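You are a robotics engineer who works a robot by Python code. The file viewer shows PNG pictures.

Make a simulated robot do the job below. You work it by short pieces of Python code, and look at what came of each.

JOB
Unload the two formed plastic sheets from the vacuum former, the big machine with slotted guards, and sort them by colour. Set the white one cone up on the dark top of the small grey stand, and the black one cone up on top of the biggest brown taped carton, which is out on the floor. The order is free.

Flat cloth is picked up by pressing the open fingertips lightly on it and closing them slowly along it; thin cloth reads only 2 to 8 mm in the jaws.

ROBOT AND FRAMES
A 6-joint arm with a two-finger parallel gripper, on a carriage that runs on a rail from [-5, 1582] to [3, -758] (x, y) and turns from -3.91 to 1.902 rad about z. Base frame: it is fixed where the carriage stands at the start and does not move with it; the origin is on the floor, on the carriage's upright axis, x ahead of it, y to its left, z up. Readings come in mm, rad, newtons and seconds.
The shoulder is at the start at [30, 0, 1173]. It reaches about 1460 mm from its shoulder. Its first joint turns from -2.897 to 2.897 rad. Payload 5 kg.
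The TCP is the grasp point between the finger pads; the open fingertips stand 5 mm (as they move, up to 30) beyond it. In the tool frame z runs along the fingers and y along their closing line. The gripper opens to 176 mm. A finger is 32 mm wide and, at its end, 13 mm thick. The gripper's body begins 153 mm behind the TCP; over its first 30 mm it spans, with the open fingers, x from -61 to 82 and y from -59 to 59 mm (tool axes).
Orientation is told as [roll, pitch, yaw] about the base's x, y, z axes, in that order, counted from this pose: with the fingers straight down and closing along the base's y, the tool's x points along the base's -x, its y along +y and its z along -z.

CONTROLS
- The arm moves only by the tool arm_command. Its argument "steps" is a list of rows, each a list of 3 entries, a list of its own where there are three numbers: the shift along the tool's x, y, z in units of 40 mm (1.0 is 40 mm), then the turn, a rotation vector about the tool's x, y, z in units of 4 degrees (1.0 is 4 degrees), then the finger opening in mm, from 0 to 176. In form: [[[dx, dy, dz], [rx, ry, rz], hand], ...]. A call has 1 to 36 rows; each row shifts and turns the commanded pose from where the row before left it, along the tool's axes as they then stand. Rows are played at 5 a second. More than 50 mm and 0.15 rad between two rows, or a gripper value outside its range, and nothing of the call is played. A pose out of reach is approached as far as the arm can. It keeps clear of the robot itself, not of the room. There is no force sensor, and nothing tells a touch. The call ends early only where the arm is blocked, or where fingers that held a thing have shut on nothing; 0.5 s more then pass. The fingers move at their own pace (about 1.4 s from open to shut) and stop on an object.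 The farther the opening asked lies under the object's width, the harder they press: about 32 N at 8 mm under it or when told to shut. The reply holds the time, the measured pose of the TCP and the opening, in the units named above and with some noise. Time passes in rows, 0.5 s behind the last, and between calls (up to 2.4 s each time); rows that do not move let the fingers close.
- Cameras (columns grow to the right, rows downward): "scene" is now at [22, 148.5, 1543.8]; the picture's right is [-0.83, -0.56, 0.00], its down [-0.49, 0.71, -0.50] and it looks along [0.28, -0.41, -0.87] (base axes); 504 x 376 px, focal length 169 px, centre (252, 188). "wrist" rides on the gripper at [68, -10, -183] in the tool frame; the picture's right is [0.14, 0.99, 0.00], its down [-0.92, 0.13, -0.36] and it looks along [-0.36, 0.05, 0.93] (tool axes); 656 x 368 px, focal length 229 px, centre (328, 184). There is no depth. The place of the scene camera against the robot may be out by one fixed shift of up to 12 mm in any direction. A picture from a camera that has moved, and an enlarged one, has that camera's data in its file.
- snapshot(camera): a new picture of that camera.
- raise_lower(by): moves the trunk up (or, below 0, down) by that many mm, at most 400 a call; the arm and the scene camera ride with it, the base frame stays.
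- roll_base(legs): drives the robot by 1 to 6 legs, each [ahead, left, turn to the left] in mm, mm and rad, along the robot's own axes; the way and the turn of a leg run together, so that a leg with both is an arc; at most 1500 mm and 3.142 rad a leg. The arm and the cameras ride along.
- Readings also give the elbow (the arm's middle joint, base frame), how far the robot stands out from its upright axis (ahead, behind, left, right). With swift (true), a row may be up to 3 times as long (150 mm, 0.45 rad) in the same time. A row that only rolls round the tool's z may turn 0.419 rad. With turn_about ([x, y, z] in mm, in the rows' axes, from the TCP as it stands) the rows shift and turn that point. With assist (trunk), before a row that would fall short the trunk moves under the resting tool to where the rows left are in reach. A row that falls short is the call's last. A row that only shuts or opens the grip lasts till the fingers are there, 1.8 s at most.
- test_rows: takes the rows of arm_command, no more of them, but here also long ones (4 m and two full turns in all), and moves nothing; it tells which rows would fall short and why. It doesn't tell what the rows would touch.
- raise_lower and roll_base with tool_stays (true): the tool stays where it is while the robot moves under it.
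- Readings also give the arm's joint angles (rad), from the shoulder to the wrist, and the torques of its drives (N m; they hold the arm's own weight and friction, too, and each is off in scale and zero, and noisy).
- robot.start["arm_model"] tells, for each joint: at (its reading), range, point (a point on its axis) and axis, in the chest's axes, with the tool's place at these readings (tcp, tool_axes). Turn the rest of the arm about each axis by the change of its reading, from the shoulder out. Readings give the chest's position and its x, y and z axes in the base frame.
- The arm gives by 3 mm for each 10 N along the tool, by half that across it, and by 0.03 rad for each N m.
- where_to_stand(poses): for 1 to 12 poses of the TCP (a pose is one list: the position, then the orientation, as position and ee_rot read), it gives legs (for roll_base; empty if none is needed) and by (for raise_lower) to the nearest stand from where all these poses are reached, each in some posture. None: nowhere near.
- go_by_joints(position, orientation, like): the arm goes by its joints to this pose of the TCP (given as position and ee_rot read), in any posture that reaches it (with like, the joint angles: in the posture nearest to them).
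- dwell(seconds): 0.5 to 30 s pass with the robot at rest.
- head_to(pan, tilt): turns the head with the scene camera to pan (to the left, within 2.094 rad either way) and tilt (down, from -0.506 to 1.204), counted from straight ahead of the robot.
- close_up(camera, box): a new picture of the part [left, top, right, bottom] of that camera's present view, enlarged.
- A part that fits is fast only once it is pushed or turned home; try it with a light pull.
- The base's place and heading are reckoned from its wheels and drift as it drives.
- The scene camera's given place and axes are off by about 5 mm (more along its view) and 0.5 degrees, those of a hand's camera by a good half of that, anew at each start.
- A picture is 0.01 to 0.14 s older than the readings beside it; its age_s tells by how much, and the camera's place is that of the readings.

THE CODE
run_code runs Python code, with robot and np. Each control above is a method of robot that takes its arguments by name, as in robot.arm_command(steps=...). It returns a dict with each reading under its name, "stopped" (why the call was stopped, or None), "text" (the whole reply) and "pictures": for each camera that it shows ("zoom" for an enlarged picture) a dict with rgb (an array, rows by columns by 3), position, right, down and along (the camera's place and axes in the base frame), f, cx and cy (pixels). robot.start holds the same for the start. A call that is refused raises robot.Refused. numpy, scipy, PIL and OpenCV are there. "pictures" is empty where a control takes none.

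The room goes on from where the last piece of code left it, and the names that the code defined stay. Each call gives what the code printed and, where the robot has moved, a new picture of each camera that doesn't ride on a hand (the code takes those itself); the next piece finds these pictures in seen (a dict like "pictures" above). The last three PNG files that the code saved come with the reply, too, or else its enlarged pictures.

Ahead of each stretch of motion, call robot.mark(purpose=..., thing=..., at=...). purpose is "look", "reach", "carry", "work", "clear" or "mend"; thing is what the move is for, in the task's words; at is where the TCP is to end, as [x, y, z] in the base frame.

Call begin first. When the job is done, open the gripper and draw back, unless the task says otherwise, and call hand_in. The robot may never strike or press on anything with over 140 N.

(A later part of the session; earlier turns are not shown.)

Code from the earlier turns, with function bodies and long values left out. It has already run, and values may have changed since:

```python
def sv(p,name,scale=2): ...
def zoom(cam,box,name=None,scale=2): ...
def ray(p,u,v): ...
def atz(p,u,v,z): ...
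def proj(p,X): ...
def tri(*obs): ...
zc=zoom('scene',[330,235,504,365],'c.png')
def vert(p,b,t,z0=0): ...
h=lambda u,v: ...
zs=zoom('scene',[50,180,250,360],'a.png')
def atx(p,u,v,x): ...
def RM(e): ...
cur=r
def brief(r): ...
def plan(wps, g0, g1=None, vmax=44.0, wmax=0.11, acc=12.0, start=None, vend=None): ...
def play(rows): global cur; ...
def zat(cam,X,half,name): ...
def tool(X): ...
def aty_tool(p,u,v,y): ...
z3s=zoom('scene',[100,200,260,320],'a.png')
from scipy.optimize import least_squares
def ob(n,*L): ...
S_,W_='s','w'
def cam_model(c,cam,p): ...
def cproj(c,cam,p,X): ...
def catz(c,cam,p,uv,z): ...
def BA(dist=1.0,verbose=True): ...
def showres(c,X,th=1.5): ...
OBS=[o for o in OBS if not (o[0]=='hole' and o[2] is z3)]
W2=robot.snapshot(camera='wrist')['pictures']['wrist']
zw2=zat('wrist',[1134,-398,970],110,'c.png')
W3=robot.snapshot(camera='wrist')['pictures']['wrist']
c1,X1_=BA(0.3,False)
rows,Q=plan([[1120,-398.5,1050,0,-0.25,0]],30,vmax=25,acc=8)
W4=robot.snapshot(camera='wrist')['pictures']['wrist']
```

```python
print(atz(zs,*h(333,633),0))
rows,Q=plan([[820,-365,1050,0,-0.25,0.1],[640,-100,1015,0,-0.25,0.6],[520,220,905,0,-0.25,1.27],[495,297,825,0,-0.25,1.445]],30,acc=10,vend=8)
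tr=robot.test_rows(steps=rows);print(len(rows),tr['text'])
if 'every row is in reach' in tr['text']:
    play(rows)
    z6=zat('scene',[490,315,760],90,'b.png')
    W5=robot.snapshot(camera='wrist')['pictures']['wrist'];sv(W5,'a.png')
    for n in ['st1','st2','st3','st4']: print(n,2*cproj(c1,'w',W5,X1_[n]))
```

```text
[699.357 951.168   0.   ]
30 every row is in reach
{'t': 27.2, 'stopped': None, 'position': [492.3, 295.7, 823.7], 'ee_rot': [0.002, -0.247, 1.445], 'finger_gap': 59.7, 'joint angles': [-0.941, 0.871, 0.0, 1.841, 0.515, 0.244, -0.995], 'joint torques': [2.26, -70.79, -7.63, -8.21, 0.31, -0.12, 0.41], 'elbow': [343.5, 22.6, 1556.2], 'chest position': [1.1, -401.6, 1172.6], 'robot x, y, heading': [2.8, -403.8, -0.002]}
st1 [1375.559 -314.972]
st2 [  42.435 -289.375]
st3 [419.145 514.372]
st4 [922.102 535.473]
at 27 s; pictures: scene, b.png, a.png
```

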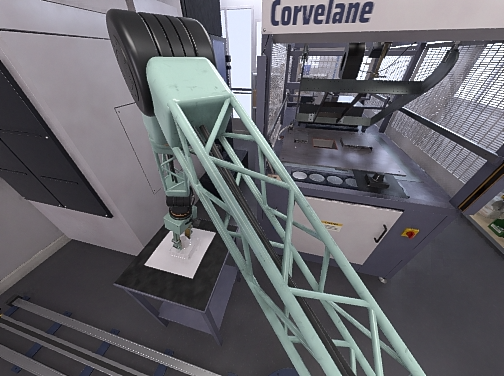

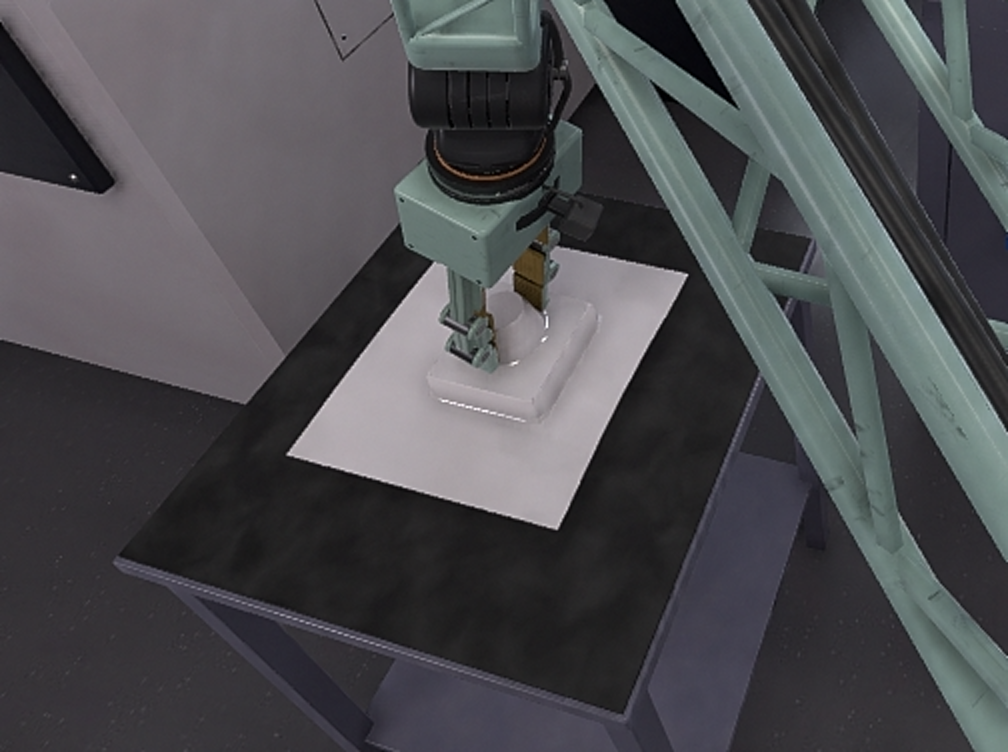

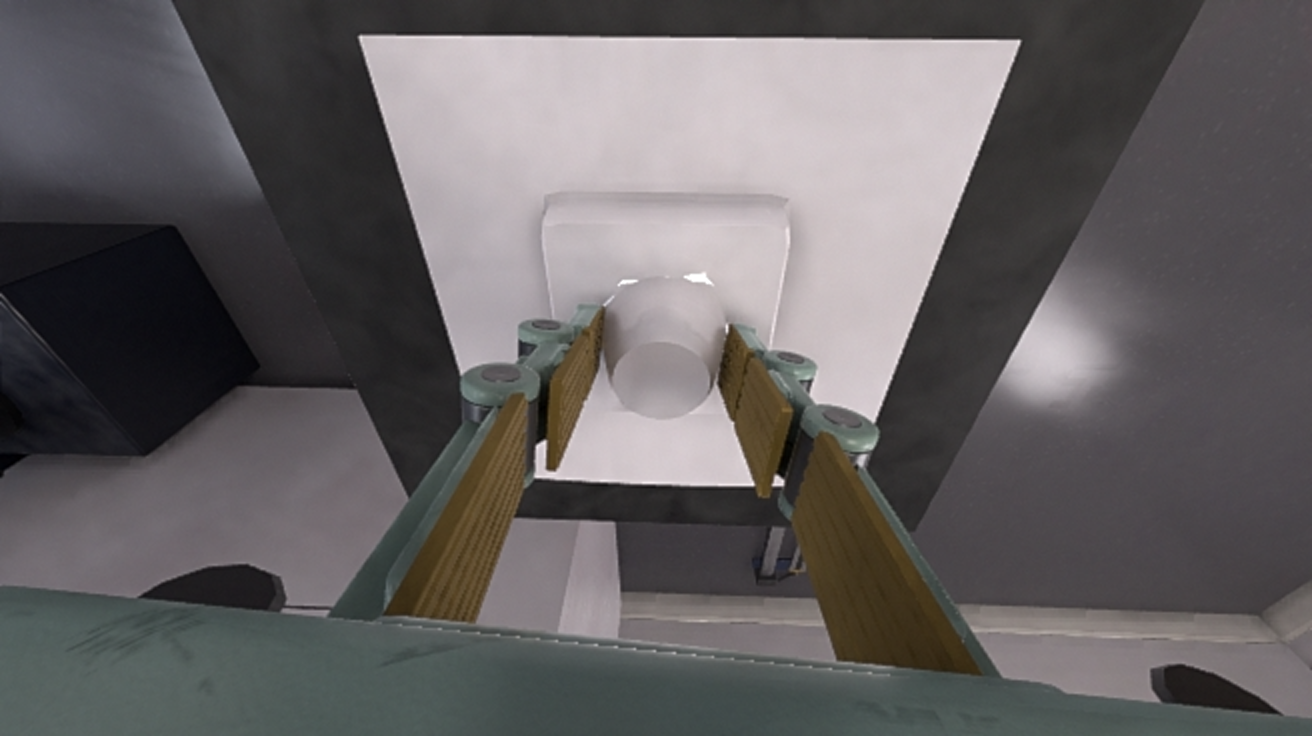

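```python
ob('st4',(W_,W5,h(916,531)))
ob('hA',(W_,W5,h(1021,40)),(S_,z6,h(558,530)));ob('hB',(W_,W5,h(359,35)),(S_,z6,h(688,273)))
ob('bNL',(W_,W4,h(276,32)));ob('bFL',(W_,W4,h(362,401)))
c1,X1_=BA(0.3,False);e=showres(c1,X1_)
for n in ['hA','hB','wNL','wNR','btop','bNL','bFL','bFR','st1','st2','st3','st4']: print(n,X1_[n].round(1))
for z in (710,715,720,725):
    print(z,[catz(c1,'w',W5,h(*a),z)[:2] for a in [(173,0),(408,495),(1203,0),(916,531)]],[catz(c1,'s',z3s,h(*a),z)[:2] for a in [(866,165),(461,85),(656,696),(91,520)]])
z7=zat('scene',[1155,-765,940],45,'b.png')
print(2*cproj(c1,'s',z7,X1_['btop']))
```

```text
58 bFR s [831. 157.] [-1.5  0.7]
81 foot w [521. 604.] [-0.  -1.6]
100 bFL w [362. 401.] [3.3 0.3]
hA [353.1 178.3 755.9]
hB [620.2 178.6 759. ]
wNL [ 998.  -276.1  913.1]
wNR [1031.9 -541.2  911.7]
btop [1155.6 -756.5  983.3]
bNL [1031.7 -626.4  912.7]
bFL [1294.7 -638.   913.1]
bFR [1296.6 -918.1  902.9]
st1 [257.5  78.8 717. ]
st2 [726.2  81.9 718.8]
st3 [728.3 553.1 713.4]
st4 [255.5 548.9 717.4]
710 [array([735.2, 165. ]), array([733. , 531.1]), array([251.4, 162.4]), array([249.3, 558.3])] [array([733.7,  83.2]), array([730.4, 555.7]), array([259.3,  80.5]), array([257. , 556.4])]
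715 [array([730.8, 165.2]), array([728.6, 524.7]), array([255.7, 162.8]), array([253.7, 551.5])] [array([729.9,  81.6]), array([726.6, 551.5]), array([258.1,  79. ]), array([255.9, 552.1])]
720 [array([726.4, 165.5]), array([724.2, 518.3]), array([260.1, 163.1]), array([258.1, 544.6])] [array([726. ,  80.1]), array([722.8, 547.2]), array([257. ,  77.5]), array([254.8, 547.8])]
725 [array([721.9, 165.8]), array([719.8, 512. ]), array([264.4, 163.4]), array([262.4, 537.8])] [array([722.2,  78.6]), array([718.9, 543. ]), array([255.9,  76. ]), array([253.7, 543.6])]
[498.916 275.673]
at 27 s; pictures: b.png
```

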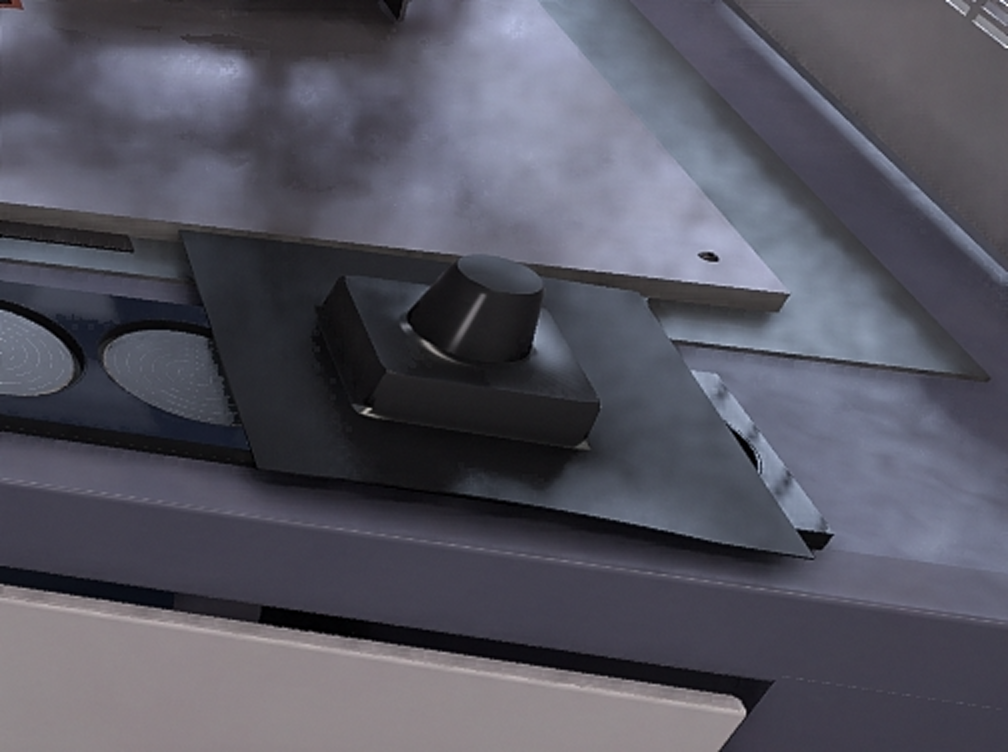

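```python
robot.mark(purpose='carry',thing='white formed plastic sheet',at=[494,297,783])
rows,Q=plan([[494,297,783,0.004,-0.25,1.445]],30,vmax=16,acc=8,vend=3)
play(rows)
z6=zat('scene',[490,315,760],90,'b.png')
W6=robot.snapshot(camera='wrist')['pictures']['wrist'];sv(W6,'a.png')
```

```text
{'t': 28.6, 'stopped': None, 'position': [494.5, 294.7, 786.7], 'ee_rot': [0.001, -0.256, 1.443], 'finger_gap': 59.7, 'joint angles': [-0.937, 0.923, 0.0, 1.836, 0.672, 0.201, -1.159], 'joint torques': [0.95, -64.95, -5.18, -6.57, 0.2, -0.13, 0.04], 'elbow': [355.8, 38.4, 1529.2], 'chest position': [0.9, -402.0, 1172.7], 'robot x, y, heading': [2.8, -403.8, -0.002]}
at 29 s; pictures: scene, b.png, a.png
```

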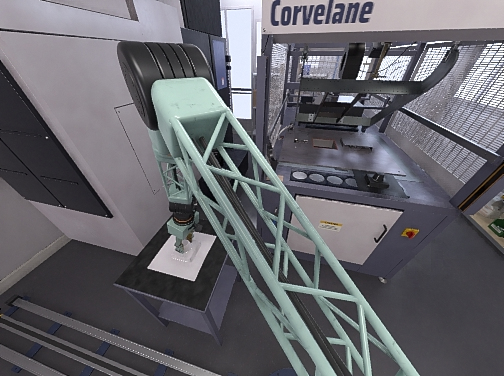

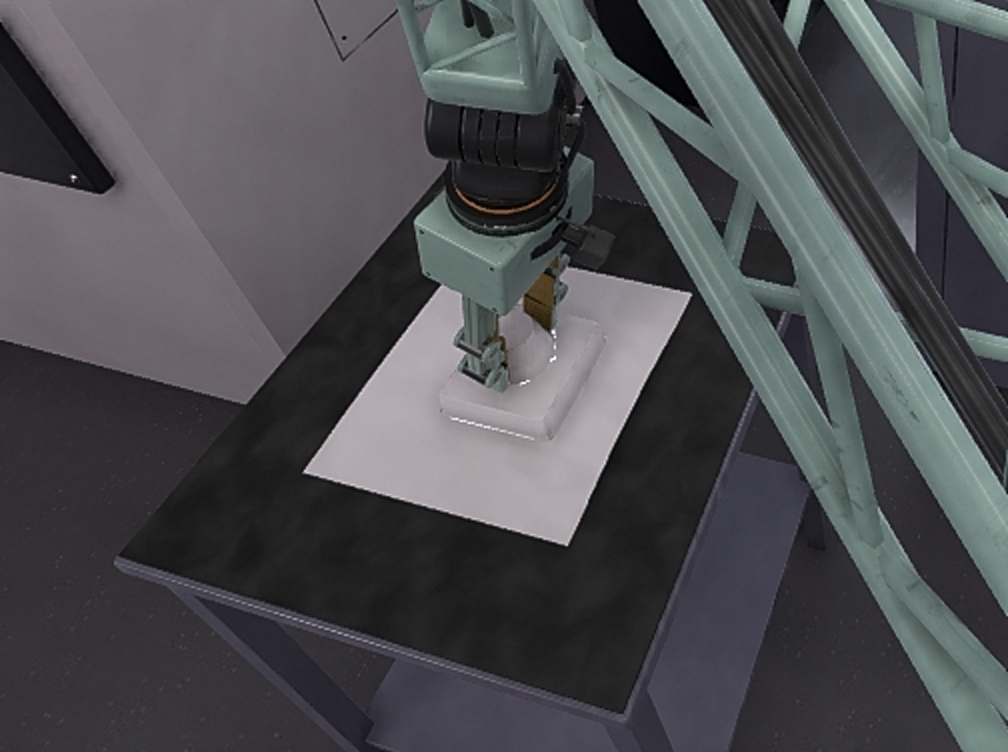

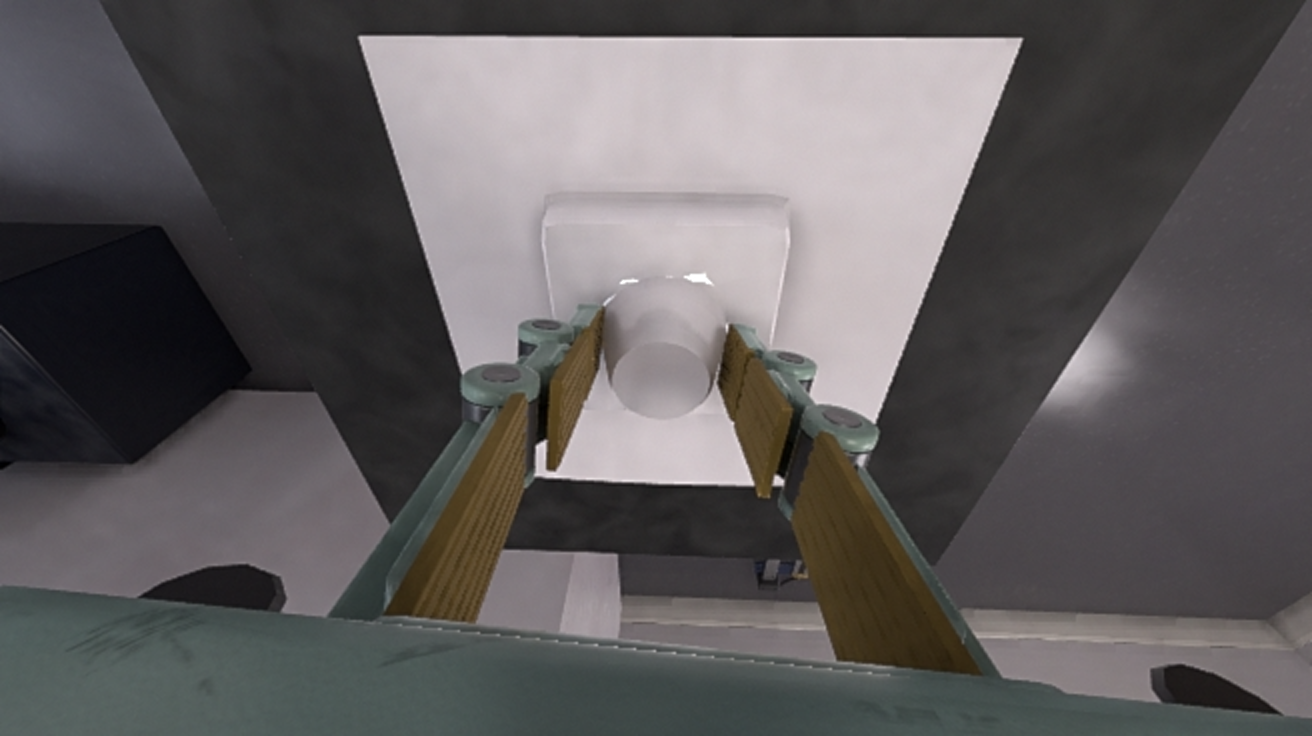

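```python
robot.mark(purpose='clear',thing='white formed plastic sheet',at=[497,255,930])
rows,Q=plan([[494,285,850,0,-0.25,1.44],[497,255,930,0,-0.24,1.35]],105,vmax=40,acc=12)
rows=[[[0,0,0],[0,0,0],105]]+rows
play(rows)
z6=zat('scene',[490,315,760],90,'b.png')
ob('btop',(S_,z7,h(500,275)));ob('bNL',(S_,z7,h(257,467)));ob('hole',(S_,z7,h(708,257)));ob('bFL',(S_,z7,h(179,230)))
OBS=[o for o in OBS if not (o[0]=='bFL' and o[2] is W4) and o[0]!='bFR']
c1,X1_=BA(0.3,False)
print(X1_['btop'])
BC=np.array([catz(c1,'s',z7,h(*a),913) for a in [(257,467),(813,558),(646,296),(179,230)]]);print(BC,BC.mean(0))
def cvert(c,cam,p,b,t):
    f=least_squares(lambda x:np.r_[cproj(c,cam,p,[x[0],x[1],0])-np.array(b),cproj(c,cam,p,x)-np.array(t)],np.r_[atz(p,*b,0)[:2],340.])
    return f.x.round(1)
for b,t in [((269,109),(457,63)),((216,483),(428,546)),((474,626),(802,747))]: print(cvert(c1,'s',zc,h(*b),h(*t)))
CC=np.array([catz(c1,'s',zc,h(*a),343) for a in [(457,63),(428,546),(802,747),(756,192)]]);print(CC,CC.mean(0))
```

```text
{'t': 31.5, 'stopped': None, 'position': [496.3, 255.0, 926.9], 'ee_rot': [0.002, -0.243, 1.355], 'finger_gap': 105.0, 'joint angles': [-0.913, 0.712, 0.0, 1.906, 0.33, 0.321, -0.747], 'joint torques': [1.99, -65.77, -6.34, -9.43, 0.07, -0.01, 0.39], 'elbow': [314.4, -39.3, 1636.1], 'chest position': [1.0, -401.6, 1172.5], 'robot x, y, heading': [2.8, -403.8, -0.002]}
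[1155.836 -756.352  983.155]
[[1032.1 -626.8  913. ]
 [1020.1 -892.6  913. ]
 [1281.2 -906.7  913. ]
 [1294.8 -637.2  913. ]] [1157.05  -765.825  913.   ]
[-742.5 -640.2  346.3]
[-805.8 -145.2  341.8]
[-1099.4  -180.6   350.8]
[[ -744.4  -642.8   343. ]
 [ -805.1  -145.4   343. ]
 [-1106.8  -183.2   343. ]
 [-1044.6  -681.    343. ]] [-925.225 -413.1    343.   ]
at 32 s; pictures: scene, b.png
```

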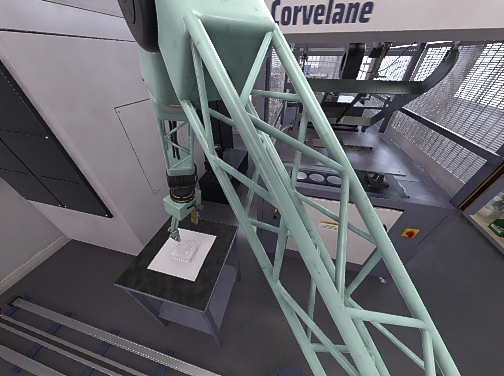

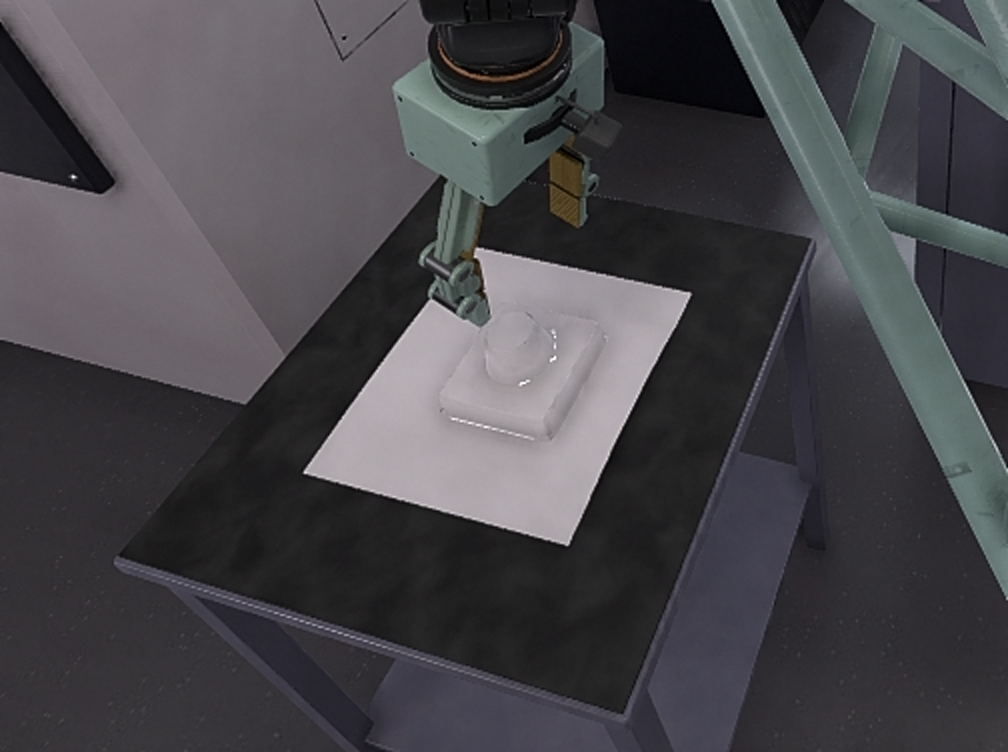

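```python
robot.mark(purpose='reach',thing='black formed plastic sheet',at=[1152,-755,980])
cur=robot.roll_base(legs=[[1.0,-200,0]]);brief(cur)
rows,Q=plan([[730,-330,1055,0,-0.2,0.55],[960,-640,1080,0,-0.18,-0.08],[1142,-751,1055,0,-0.18,-0.35]],105,acc=12,vend=8)
tr=robot.test_rows(steps=rows);print(len(rows),tr['text'])
if 'every row is in reach' in tr['text'] and not cur['stopped']:
    play(rows)
    z8=zat('scene',[1155,-756,1000],50,'b.png')
    W7=robot.snapshot(camera='wrist')['pictures']['wrist'];sv(W7,'a.png')
    zw7=zat('wrist',[1155,-756,965],110,'c.png')
    print(2*cproj(c1,'w',zw7,X1_['btop']),[2*cproj(c1,'w',W7,b) for b in BC])
```

```text
{'t': 33.4, 'stopped': None, 'position': [498.4, 55.4, 925.1], 'ee_rot': [-0.001, -0.235, 1.357], 'finger_gap': 105.0, 'joint angles': [-0.915, 0.714, 0.0, 1.904, 0.318, 0.326, -0.737], 'joint torques': [-0.27, -64.47, -7.66, -9.14, 0.31, -0.26, 0.63], 'elbow': [314.5, -238.4, 1636.8], 'chest position': [3.1, -600.3, 1173.5], 'robot x, y, heading': [4.2, -603.3, -0.003]}
29 every row is in reach
{'t': 40.1, 'stopped': None, 'position': [1142.9, -750.2, 1056.9], 'ee_rot': [0.0, -0.181, -0.349], 'finger_gap': 105.0, 'joint angles': [0.119, 1.077, 0.0, 0.709, -0.044, 1.182, 0.243], 'joint torques': [-0.38, -83.72, -6.57, -15.03, -0.46, -0.04, 0.37], 'elbow': [622.8, -674.4, 1440.2], 'chest position': [2.2, -601.3, 1171.4], 'robot x, y, heading': [0.9, -601.1, -0.005]}
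[677.086 423.141] [array([849.109,  18.172]), array([395.31 , 111.132]), array([525.965, 440.848]), array([835.255, 406.849])]
at 40 s; pictures: scene, b.png, a.png, c.png
```

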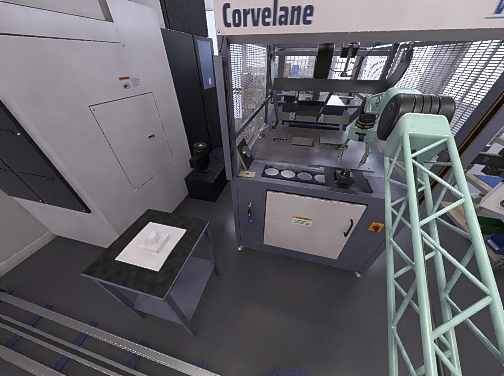

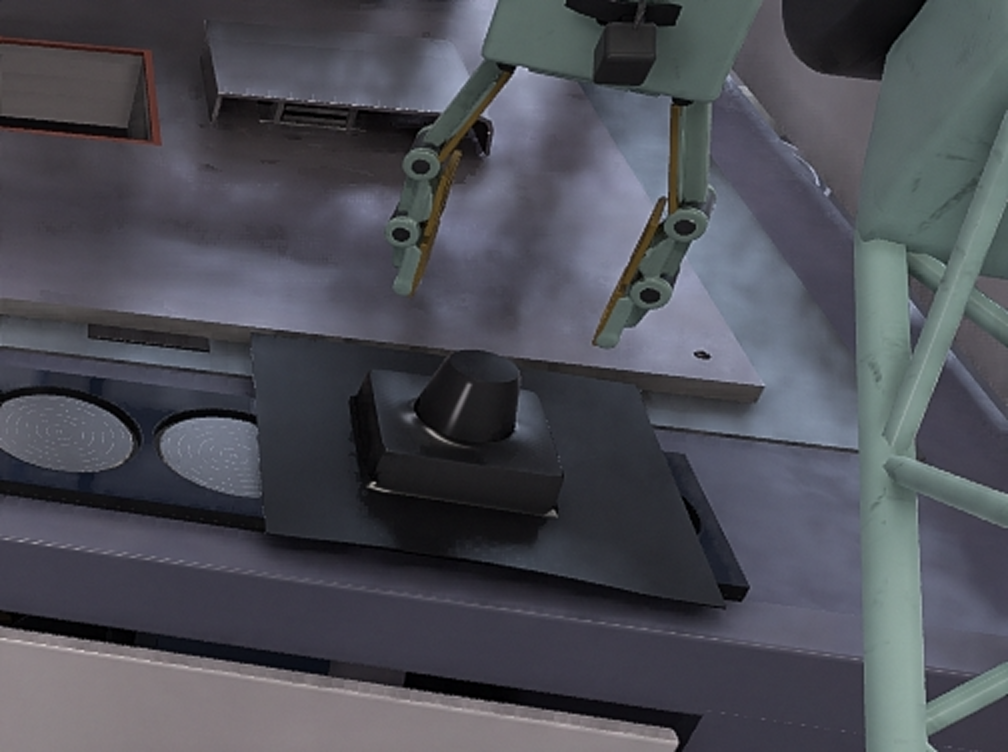

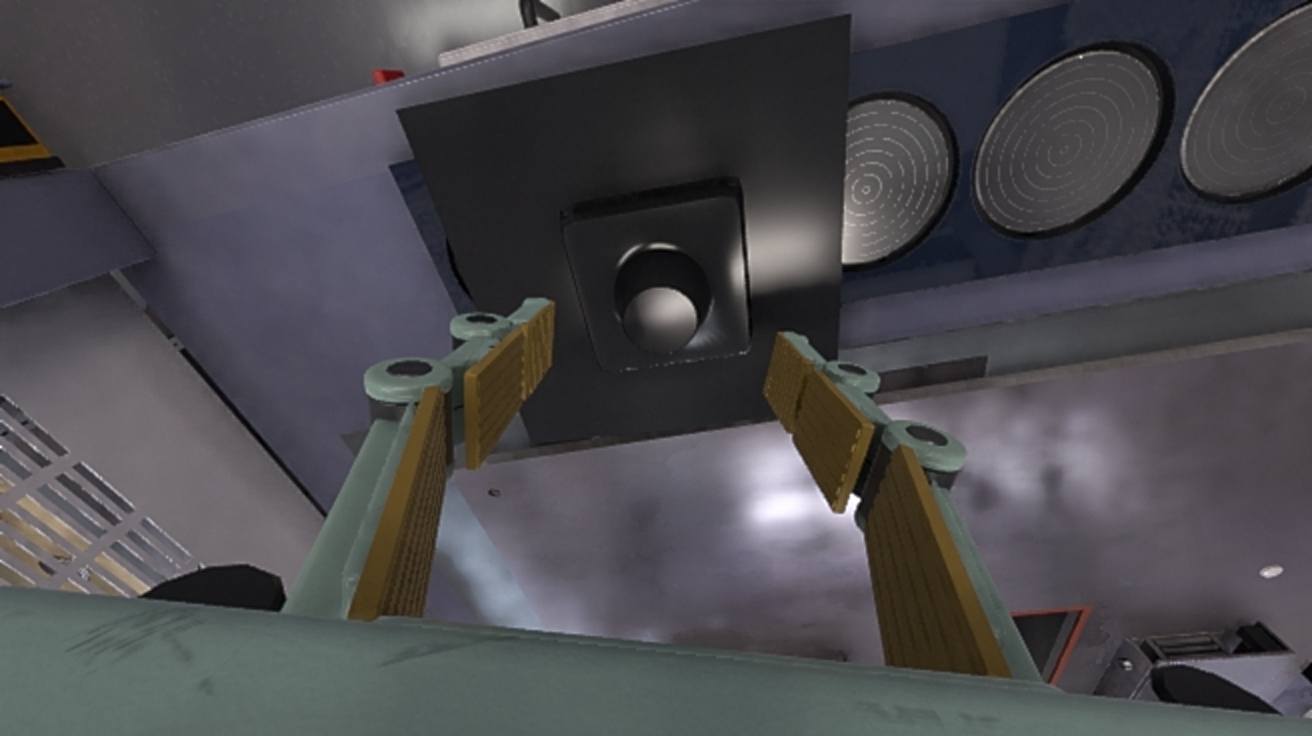

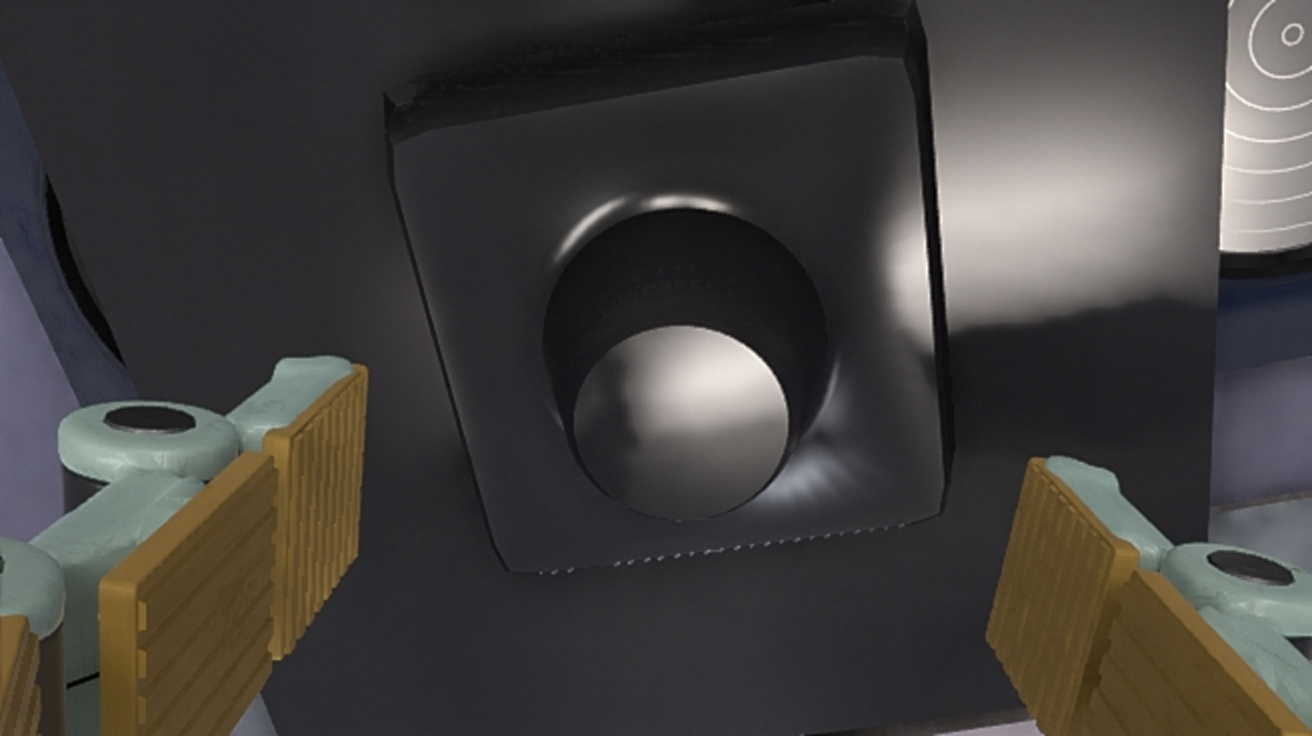

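```python
T=catz(c1,'w',zw7,h(681,422),984)-c1[21:24];print(T)
g=[T[0]-3.5,T[1]+1.3,979.5]
robot.mark(purpose='reach',thing='black formed plastic sheet',at=[float(x) for x in g])
rows,Q=plan([g+[0,-0.18,-0.35]],105,vmax=28,acc=10,vend=6)
rows+=[[[0,0,0],[0,0,0],30]]
play(rows);graspB=cur
z9=zat('scene',[1155,-756,1000],50,'b.png')
W8=robot.snapshot(camera='wrist')['pictures']['wrist'];sv(W8,'a.png')
```

```text
[1155.452 -754.787  984.153]
{'t': 42.8, 'stopped': None, 'position': [1152.9, -753.2, 979.4], 'ee_rot': [0.0, -0.181, -0.349], 'finger_gap': 58.2, 'joint angles': [0.12, 1.141, 0.0, 0.728, -0.045, 1.098, 0.244], 'joint torques': [2.14, -86.82, -9.58, -16.95, -0.05, -0.54, 0.11], 'elbow': [632.3, -675.1, 1398.9], 'chest position': [2.2, -601.4, 1171.3], 'robot x, y, heading': [0.9, -601.1, -0.005]}
at 43 s; pictures: scene, b.png, a.png
```

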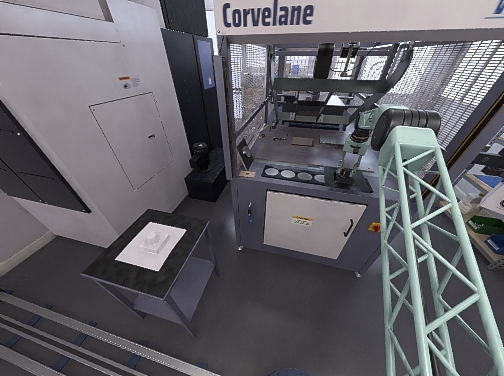

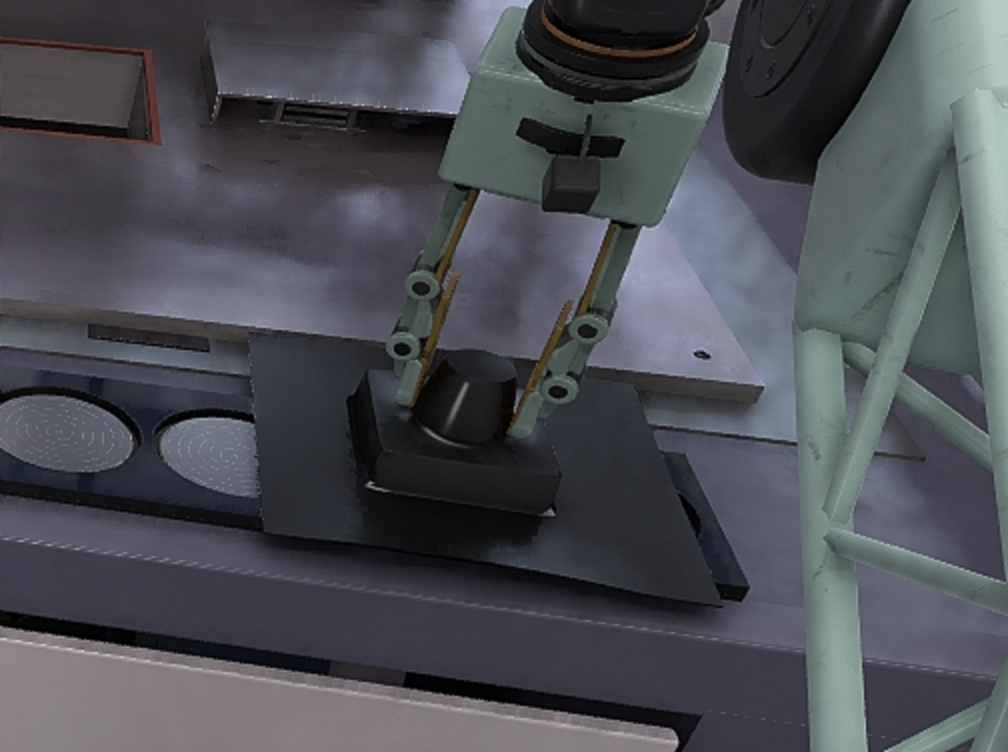

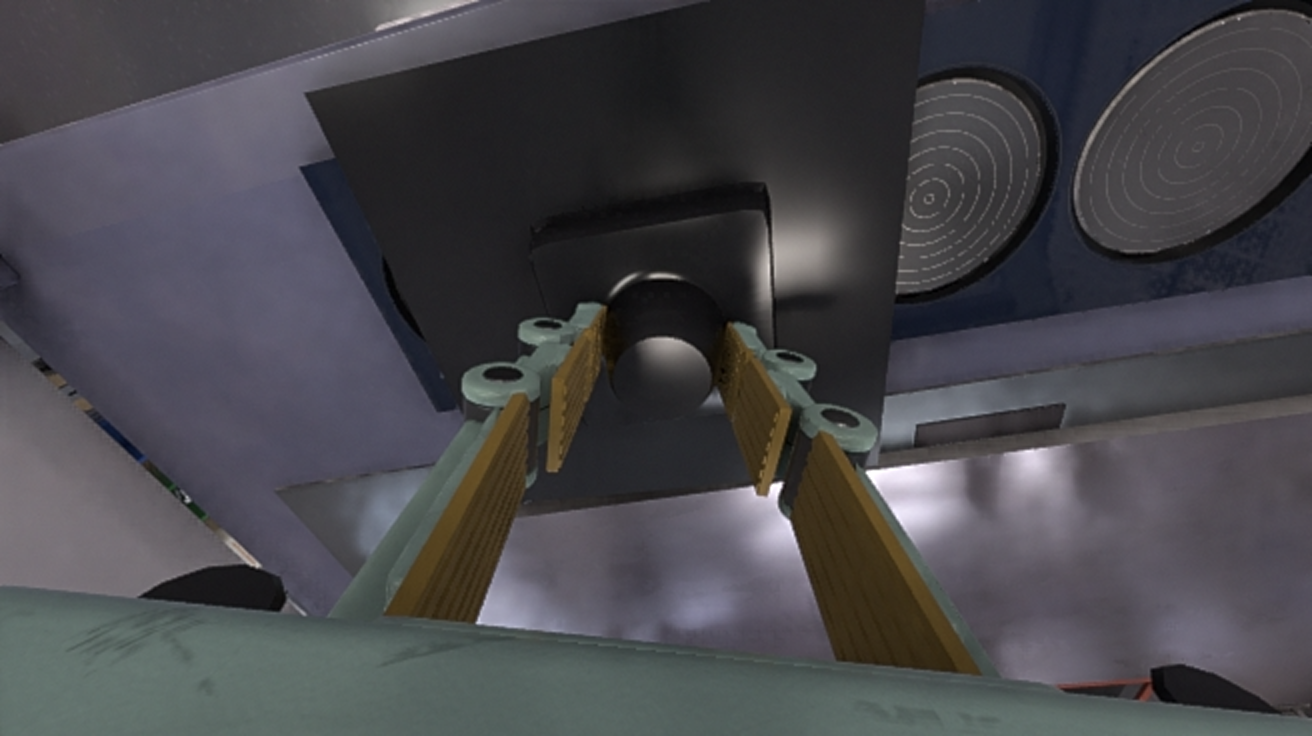

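```python
robot.mark(purpose='carry',thing='black formed plastic sheet',at=[-920,-425,412])
rows,Q=plan([[1147,-752.5,1025,0,-0.18,-0.35],[1050,-738,1052,0,-0.18,-0.32],[630,-680,1040,0,-0.18,-0.15]],30,acc=7,vend=10)
tr=robot.test_rows(steps=rows);print(len(rows),tr['text'])
if 'every row is in reach' in tr['text']:
    play(rows);print(cur['stands out'])
    W9=robot.snapshot(camera='wrist')['pictures']['wrist'];sv(W9,'a.png')
```

```text
19 every row is in reach
{'t': 47.0, 'stopped': None, 'position': [629.0, -678.9, 1039.8], 'ee_rot': [-0.004, -0.176, -0.147], 'finger_gap': 58.2, 'joint angles': [0.124, 0.375, 0.0, 2.271, -0.021, 0.319, 0.042], 'joint torques': [2.13, -46.35, -5.97, -8.6, -0.29, -0.18, 0.79], 'elbow': [314.0, -639.1, 1759.9], 'chest position': [2.3, -601.3, 1171.3], 'robot x, y, heading': [0.9, -601.0, -0.005]}
[660.0, 247.0, 2415.0, 387.0]
at 47 s; pictures: scene, a.png
```

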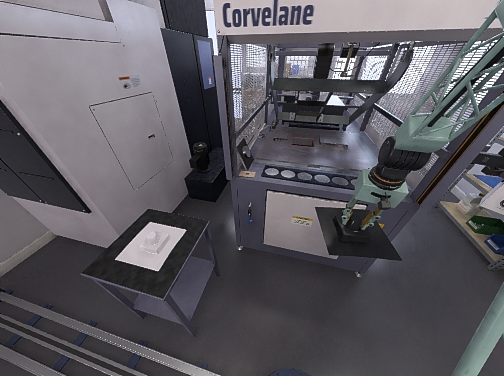

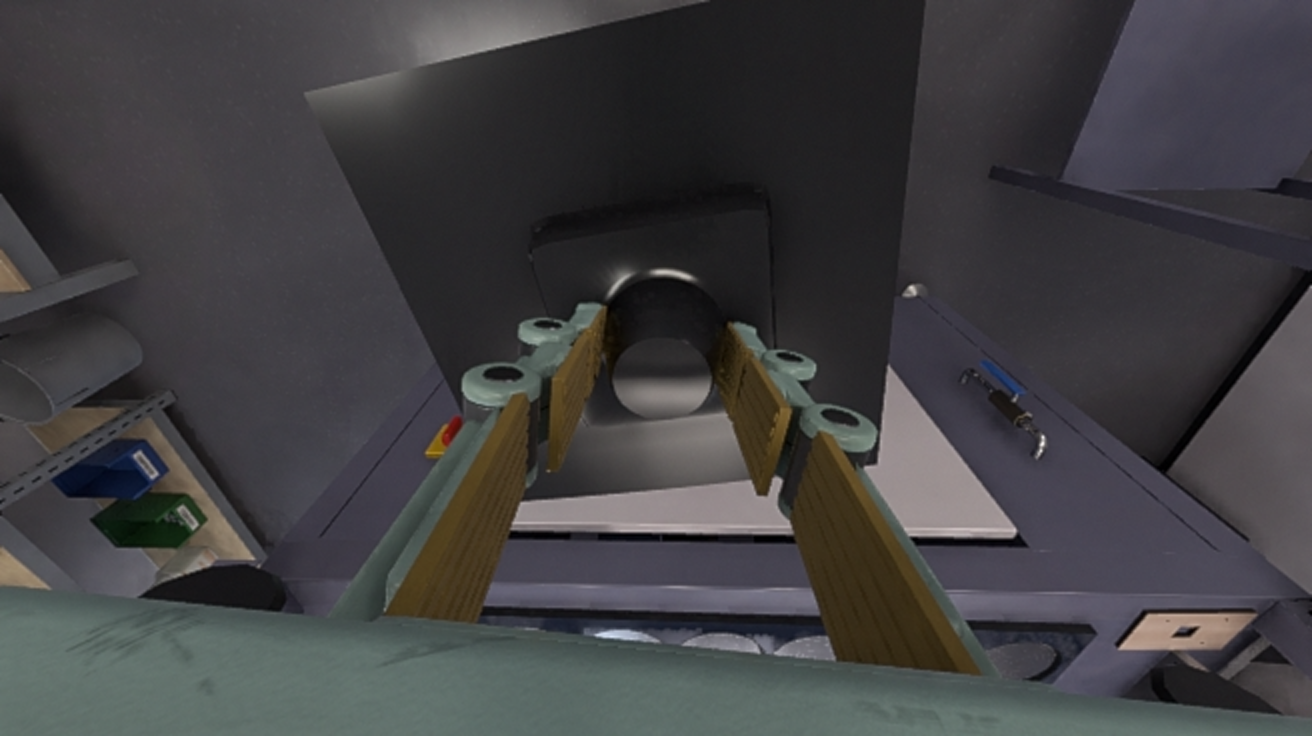

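```python
robot.mark(purpose='carry',thing='black formed plastic sheet',at=[-920,-425,412])
cur=robot.roll_base(legs=[[0,0,-3.05]]);brief(cur);print(cur['text'][:200])
W10=robot.snapshot(camera='wrist')['pictures']['wrist'];sv(W10,'a.png')
z10=zat('scene',[-925,-413,250],70,'b.png')
```

```text
{'t': 54.6, 'stopped': None, 'position': [-629.0, -572.6, 1038.9], 'ee_rot': [-0.002, -0.175, 3.068], 'finger_gap': 58.2, 'joint angles': [0.126, 0.377, 0.0, 2.269, -0.017, 0.321, 0.042], 'joint torques': [1.09, -46.21, -5.36, -8.11, -0.09, -0.11, 0.44], 'elbow': [-306.8, -590.0, 1761.5], 'chest position': [2.1, -600.5, 1172.1], 'robot x, y, heading': [2.0, -602.6, -3.068]}
t: 54.6
position: [-629.0, -572.6, 1038.9]
ee_rot: [-0.002, -0.175, 3.068]
finger_gap: 58.2
joint angles: [0.126, 0.377, 0.0, 2.269, -0.017, 0.321, 0.042]
joint torques: [1.09, -46.21, -5.36, -8.11, -
at 55 s; pictures: scene, a.png, b.png
```

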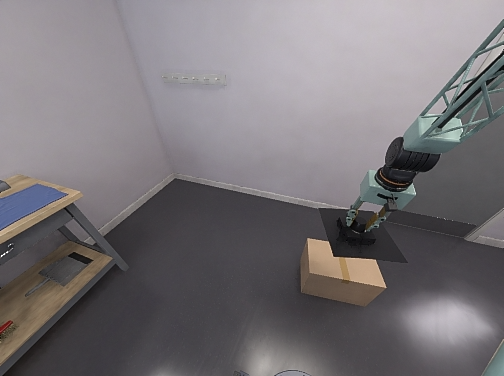

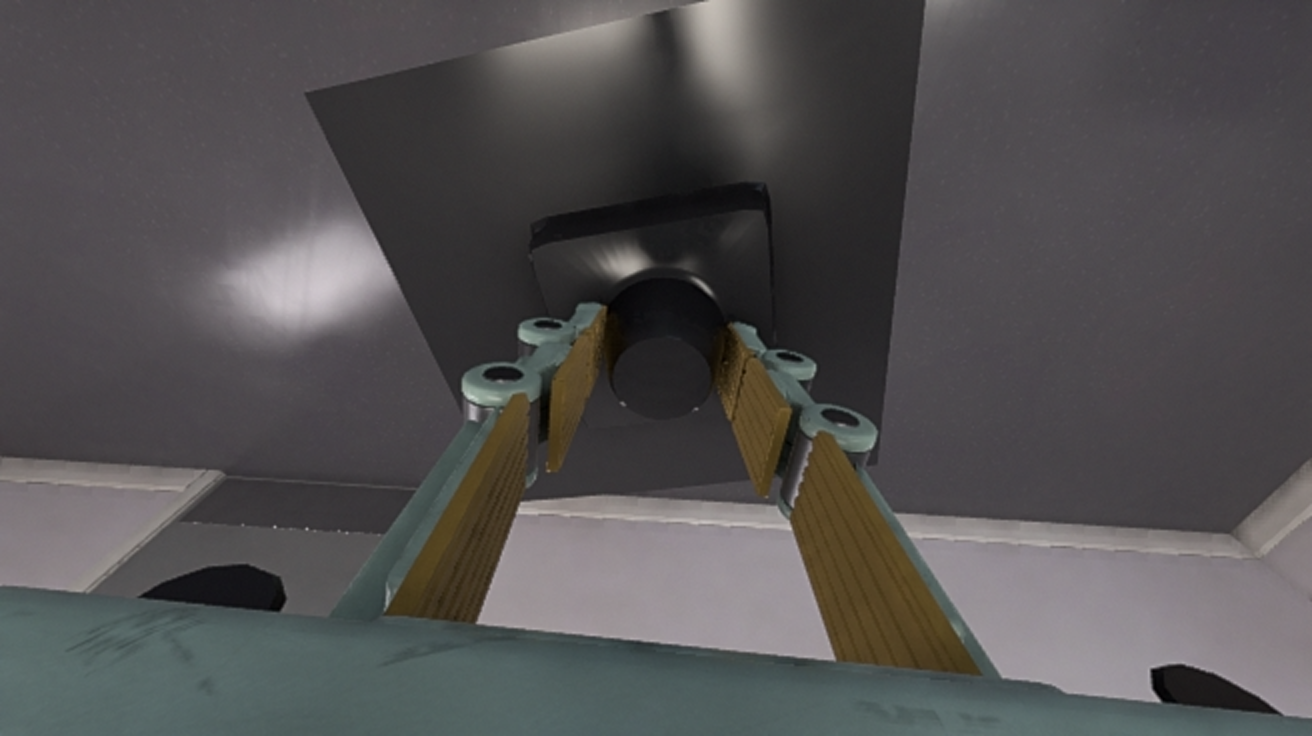

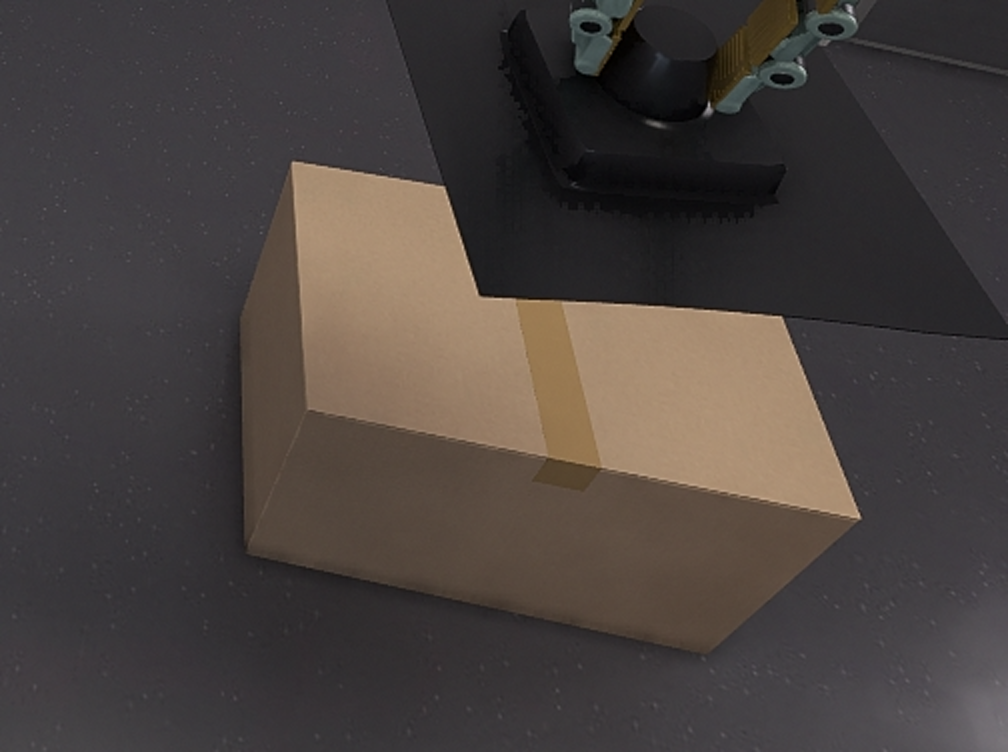

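```python
HD=cur['robot x, y, heading'][2];z10['heading']=HD
for b,t in [((248,553),(308,409)),((707,655),(861,518)),((240,320),(292,161))]: print(cvert(c1,'s',z10,h(*b),h(*t)))
def ctri(c,L):
    x0=tri(*[(p,*uv) for _,p,uv in L])[0]
    f=least_squares(lambda x:np.concatenate([cproj(c,cam,p,x)-np.array(uv) for cam,p,uv in L]),x0);return f.x.round(1),f.fun.round(1)
for a,b in [((457,63),(308,409)),((428,546),(861,518)),((756,192),(292,161)),((269,109),(248,553)),((216,483),(707,655))]: print(ctri(c1,[('s',zc,h(*a)),('s',z10,h(*b))]))
# sheet in the hand at grasp
BG=np.array([catz(c1,'s',z9,h(*a),913) for a in [(263,532),(722,605),(634,384),(247,334)]]);print(BG,BG.mean(0))
BW=np.array([catz(c1,'w',W8,h(*a),913) for a in [(305,93),(877,464),(708,0),(925,0)]]);print(BW,BW[:2].mean(0))
print(np.degrees(np.arctan2(*(BW[1]-BW[3])[[1,0]])),np.degrees(np.arctan2(*(BW[2]-BW[0])[[1,0]]))-90)
```

```text
[-736.4 -621.5  347.5]
[-794.8 -128.4  351.5]
[-1026.8  -660.    355.2]
(array([-726.5, -625.5,  368.8]), array([-0.8, -0.3,  0.3, -0.9]))
(array([-785.5, -138.4,  370.1]), array([-0.6, -0.2,  0.3, -0.9]))
(array([-1019.1,  -661.6,   370.2]), array([-0.8, -0.2,  0.5, -1.4]))
(array([-725. , -623.5,   30.7]), array([-1. , -0.4,  0.4, -0.9]))
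(array([-786.3, -137.9,   28. ]), array([-2. , -0.8,  0.9, -2.2]))
[[1031.  -624.7  913. ]
 [1021.8 -890.7  913. ]
 [1286.1 -902.9  913. ]
 [1292.  -634.5  913. ]] [1157.725 -763.2    913.   ]
[[1020.8 -889.1  913. ]
 [1296.3 -634.2  913. ]
 [1026.9 -708.3  913. ]
 [1045.3 -624.1  913. ]] [1158.55 -761.65  913.  ]
-2.304284235195198 -1.9323657638801706
at 55 s; pictures: none, as the robot has not moved
```

```python
CC=np.array([catz(c1,'s',z10,h(*a),348) for a in [(308,409),(861,518),(292,161)]]);print(CC,CC[1:].mean(0))
robot.mark(purpose='carry',thing='black formed plastic sheet',at=[-908,-401,415])
rows,Q=plan([[-790,-475,900,0,-0.18,3.0],[-895,-410,660,0,-0.18,2.955],[-908,-401,465,0,-0.18,2.948]],30,acc=10,vend=7)
tr=robot.test_rows(steps=rows);print(len(rows),tr['text'])
if 'every row is in reach' in tr['text']:
    play(rows)
    W11=robot.snapshot(camera='wrist')['pictures']['wrist'];sv(W11,'a.png')
    z11=zat('scene',[-915,-393,330],60,'b.png');z11['heading']=HD
```

```text
[[ -736.2  -622.5   348. ]
 [ -797.2  -126.7   348. ]
 [-1032.6  -659.3   348. ]] [-914.9 -393.   348. ]
22 every row is in reach
{'t': 60.0, 'stopped': None, 'position': [-908.0, -400.7, 465.5], 'ee_rot': [-0.001, -0.182, 2.944], 'finger_gap': 58.2, 'joint angles': [0.304, 1.424, 0.0, 1.389, 0.044, 0.148, -0.073], 'joint torques': [1.76, -79.79, -7.44, -6.27, -0.55, -0.23, 1.05], 'elbow': [-660.8, -456.8, 1222.2], 'chest position': [2.1, -600.3, 1172.1], 'robot x, y, heading': [2.0, -602.6, -3.068]}
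at 60 s; pictures: scene, a.png, b.png
```

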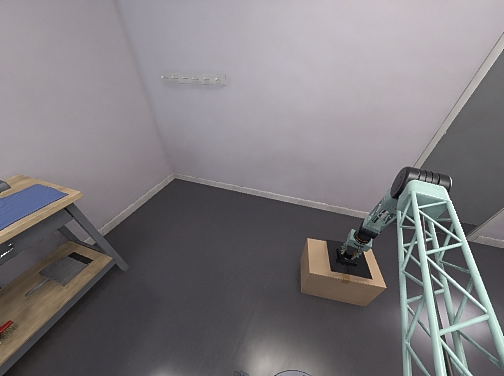

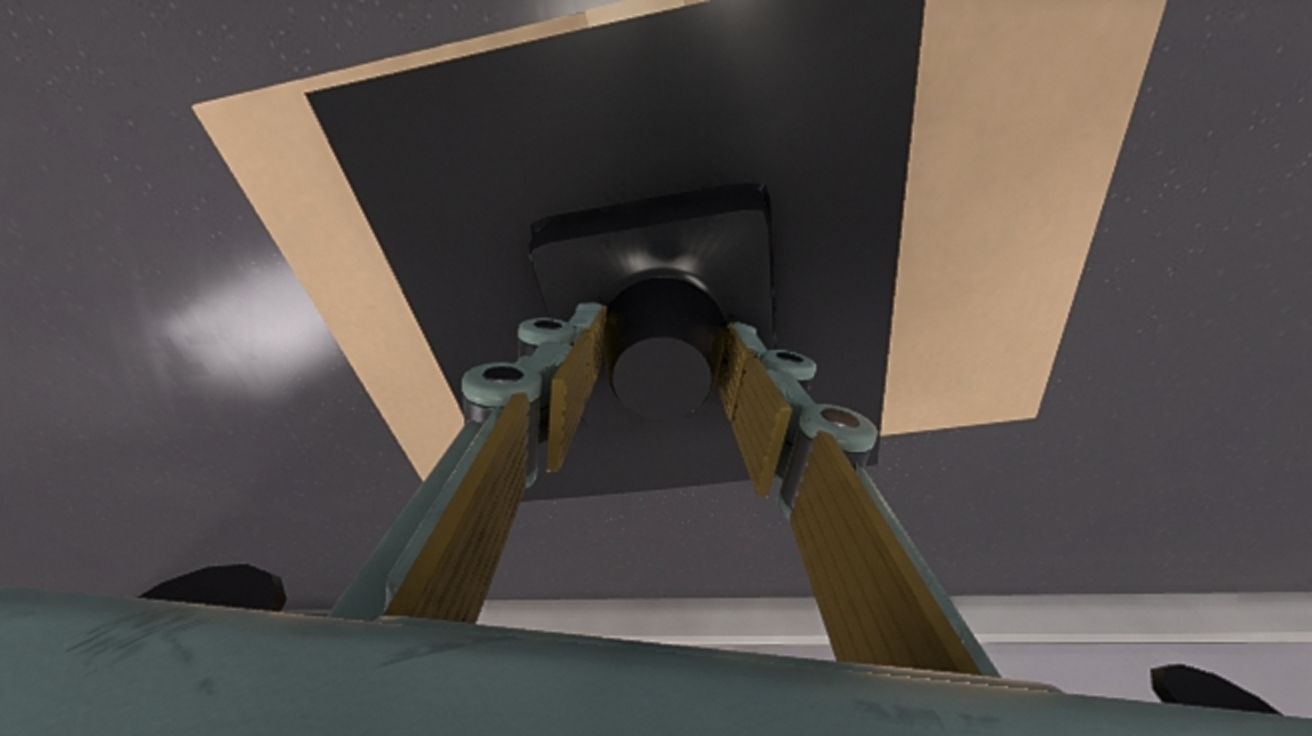

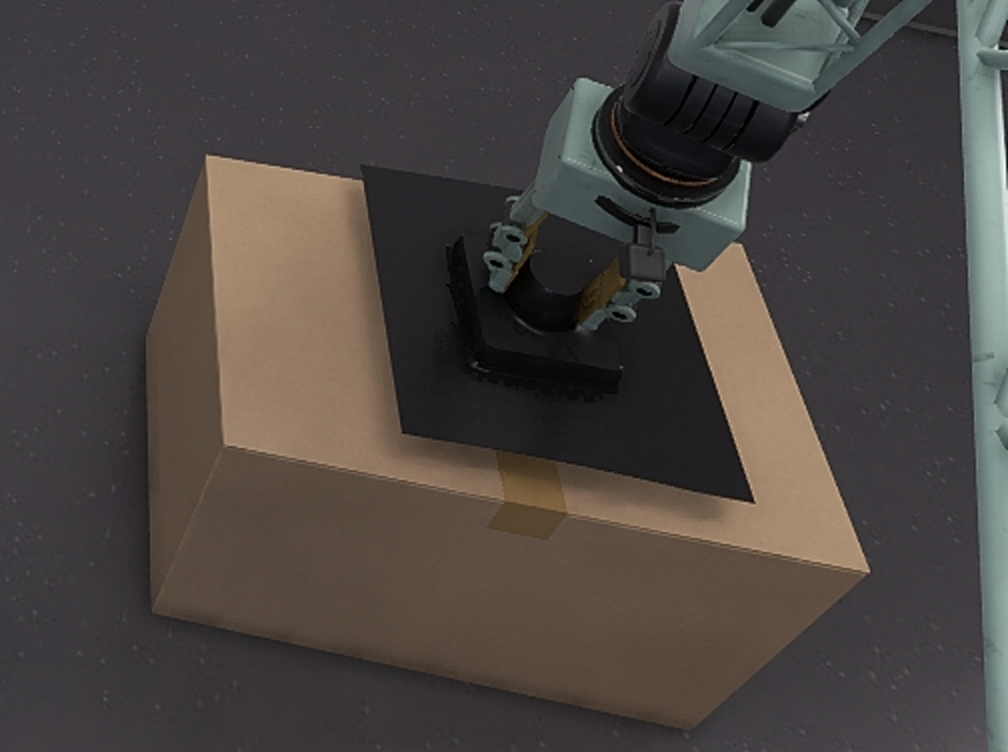

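```python
A=ctri(c1,[('w',W11,h(191,105)),('s',z11,h(870,571))]);B=ctri(c1,[('w',W11,h(1037,417)),('s',z11,h(206,154))])
a=ctri(c1,[('w',W11,h(305,93)),('s',z11,h(756,503))]);b=ctri(c1,[('w',W11,h(877,464)),('s',z11,h(360,164))])
print(A,B,(A[0]+B[0])/2);print(a,b,(a[0]+b[0])/2)
d=(A[0]+B[0])/2-(a[0]+b[0])/2;print(d)
for z in (342,348,354):
    p1,p2=catz(c1,'w',W11,h(191,105),z),catz(c1,'w',W11,h(1037,417),z);q1,q2=catz(c1,'s',z11,h(870,571),z),catz(c1,'s',z11,h(206,154),z)
    print(z,np.linalg.norm(p1-p2),np.linalg.norm(q1-q2),(p1+p2)/2,(q1+q2)/2)
ang=lambda p,q:np.degrees(np.arctan2((q-p)[1],(q-p)[0]))
print(ang(catz(c1,'s',z11,h(224,445),348),catz(c1,'s',z11,h(870,571),348)),ang(catz(c1,'s',z11,h(402,433),399),catz(c1,'s',z11,h(756,503),399)))
```

```text
(array([-800.7, -123.7,  333. ]), array([-1.9,  2. , -3.1,  2.4])) (array([-1022.6,  -661.3,   364.9]), array([-0. , -0.8,  0.3, -1. ])) [-911.65 -392.5   348.95]
(array([-799.6, -226.5,  379.7]), array([-2.9,  2. , -5.1,  2.6])) (array([-1014.8,  -528. ,   417.1]), array([ 0. , -0.4,  0.2, -0.6])) [-907.2  -377.25  398.4 ]
[ -4.45 -15.25 -49.45]
342 599.6126833214921 585.6721950033141 [-920.8  -409.55  342.  ] [-919.6 -390.8  342. ]
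348 587.2559237674831 582.7175387784376 [-918.4 -409.5  348. ] [-915.3  -392.95  348.  ]
354 574.949919558217 579.8543006652619 [-916.05 -409.5   354.  ] [-911.1  -395.05  354.  ]
97.13212059927 96.62953795329095
at 60 s; pictures: none, as the robot has not moved
```

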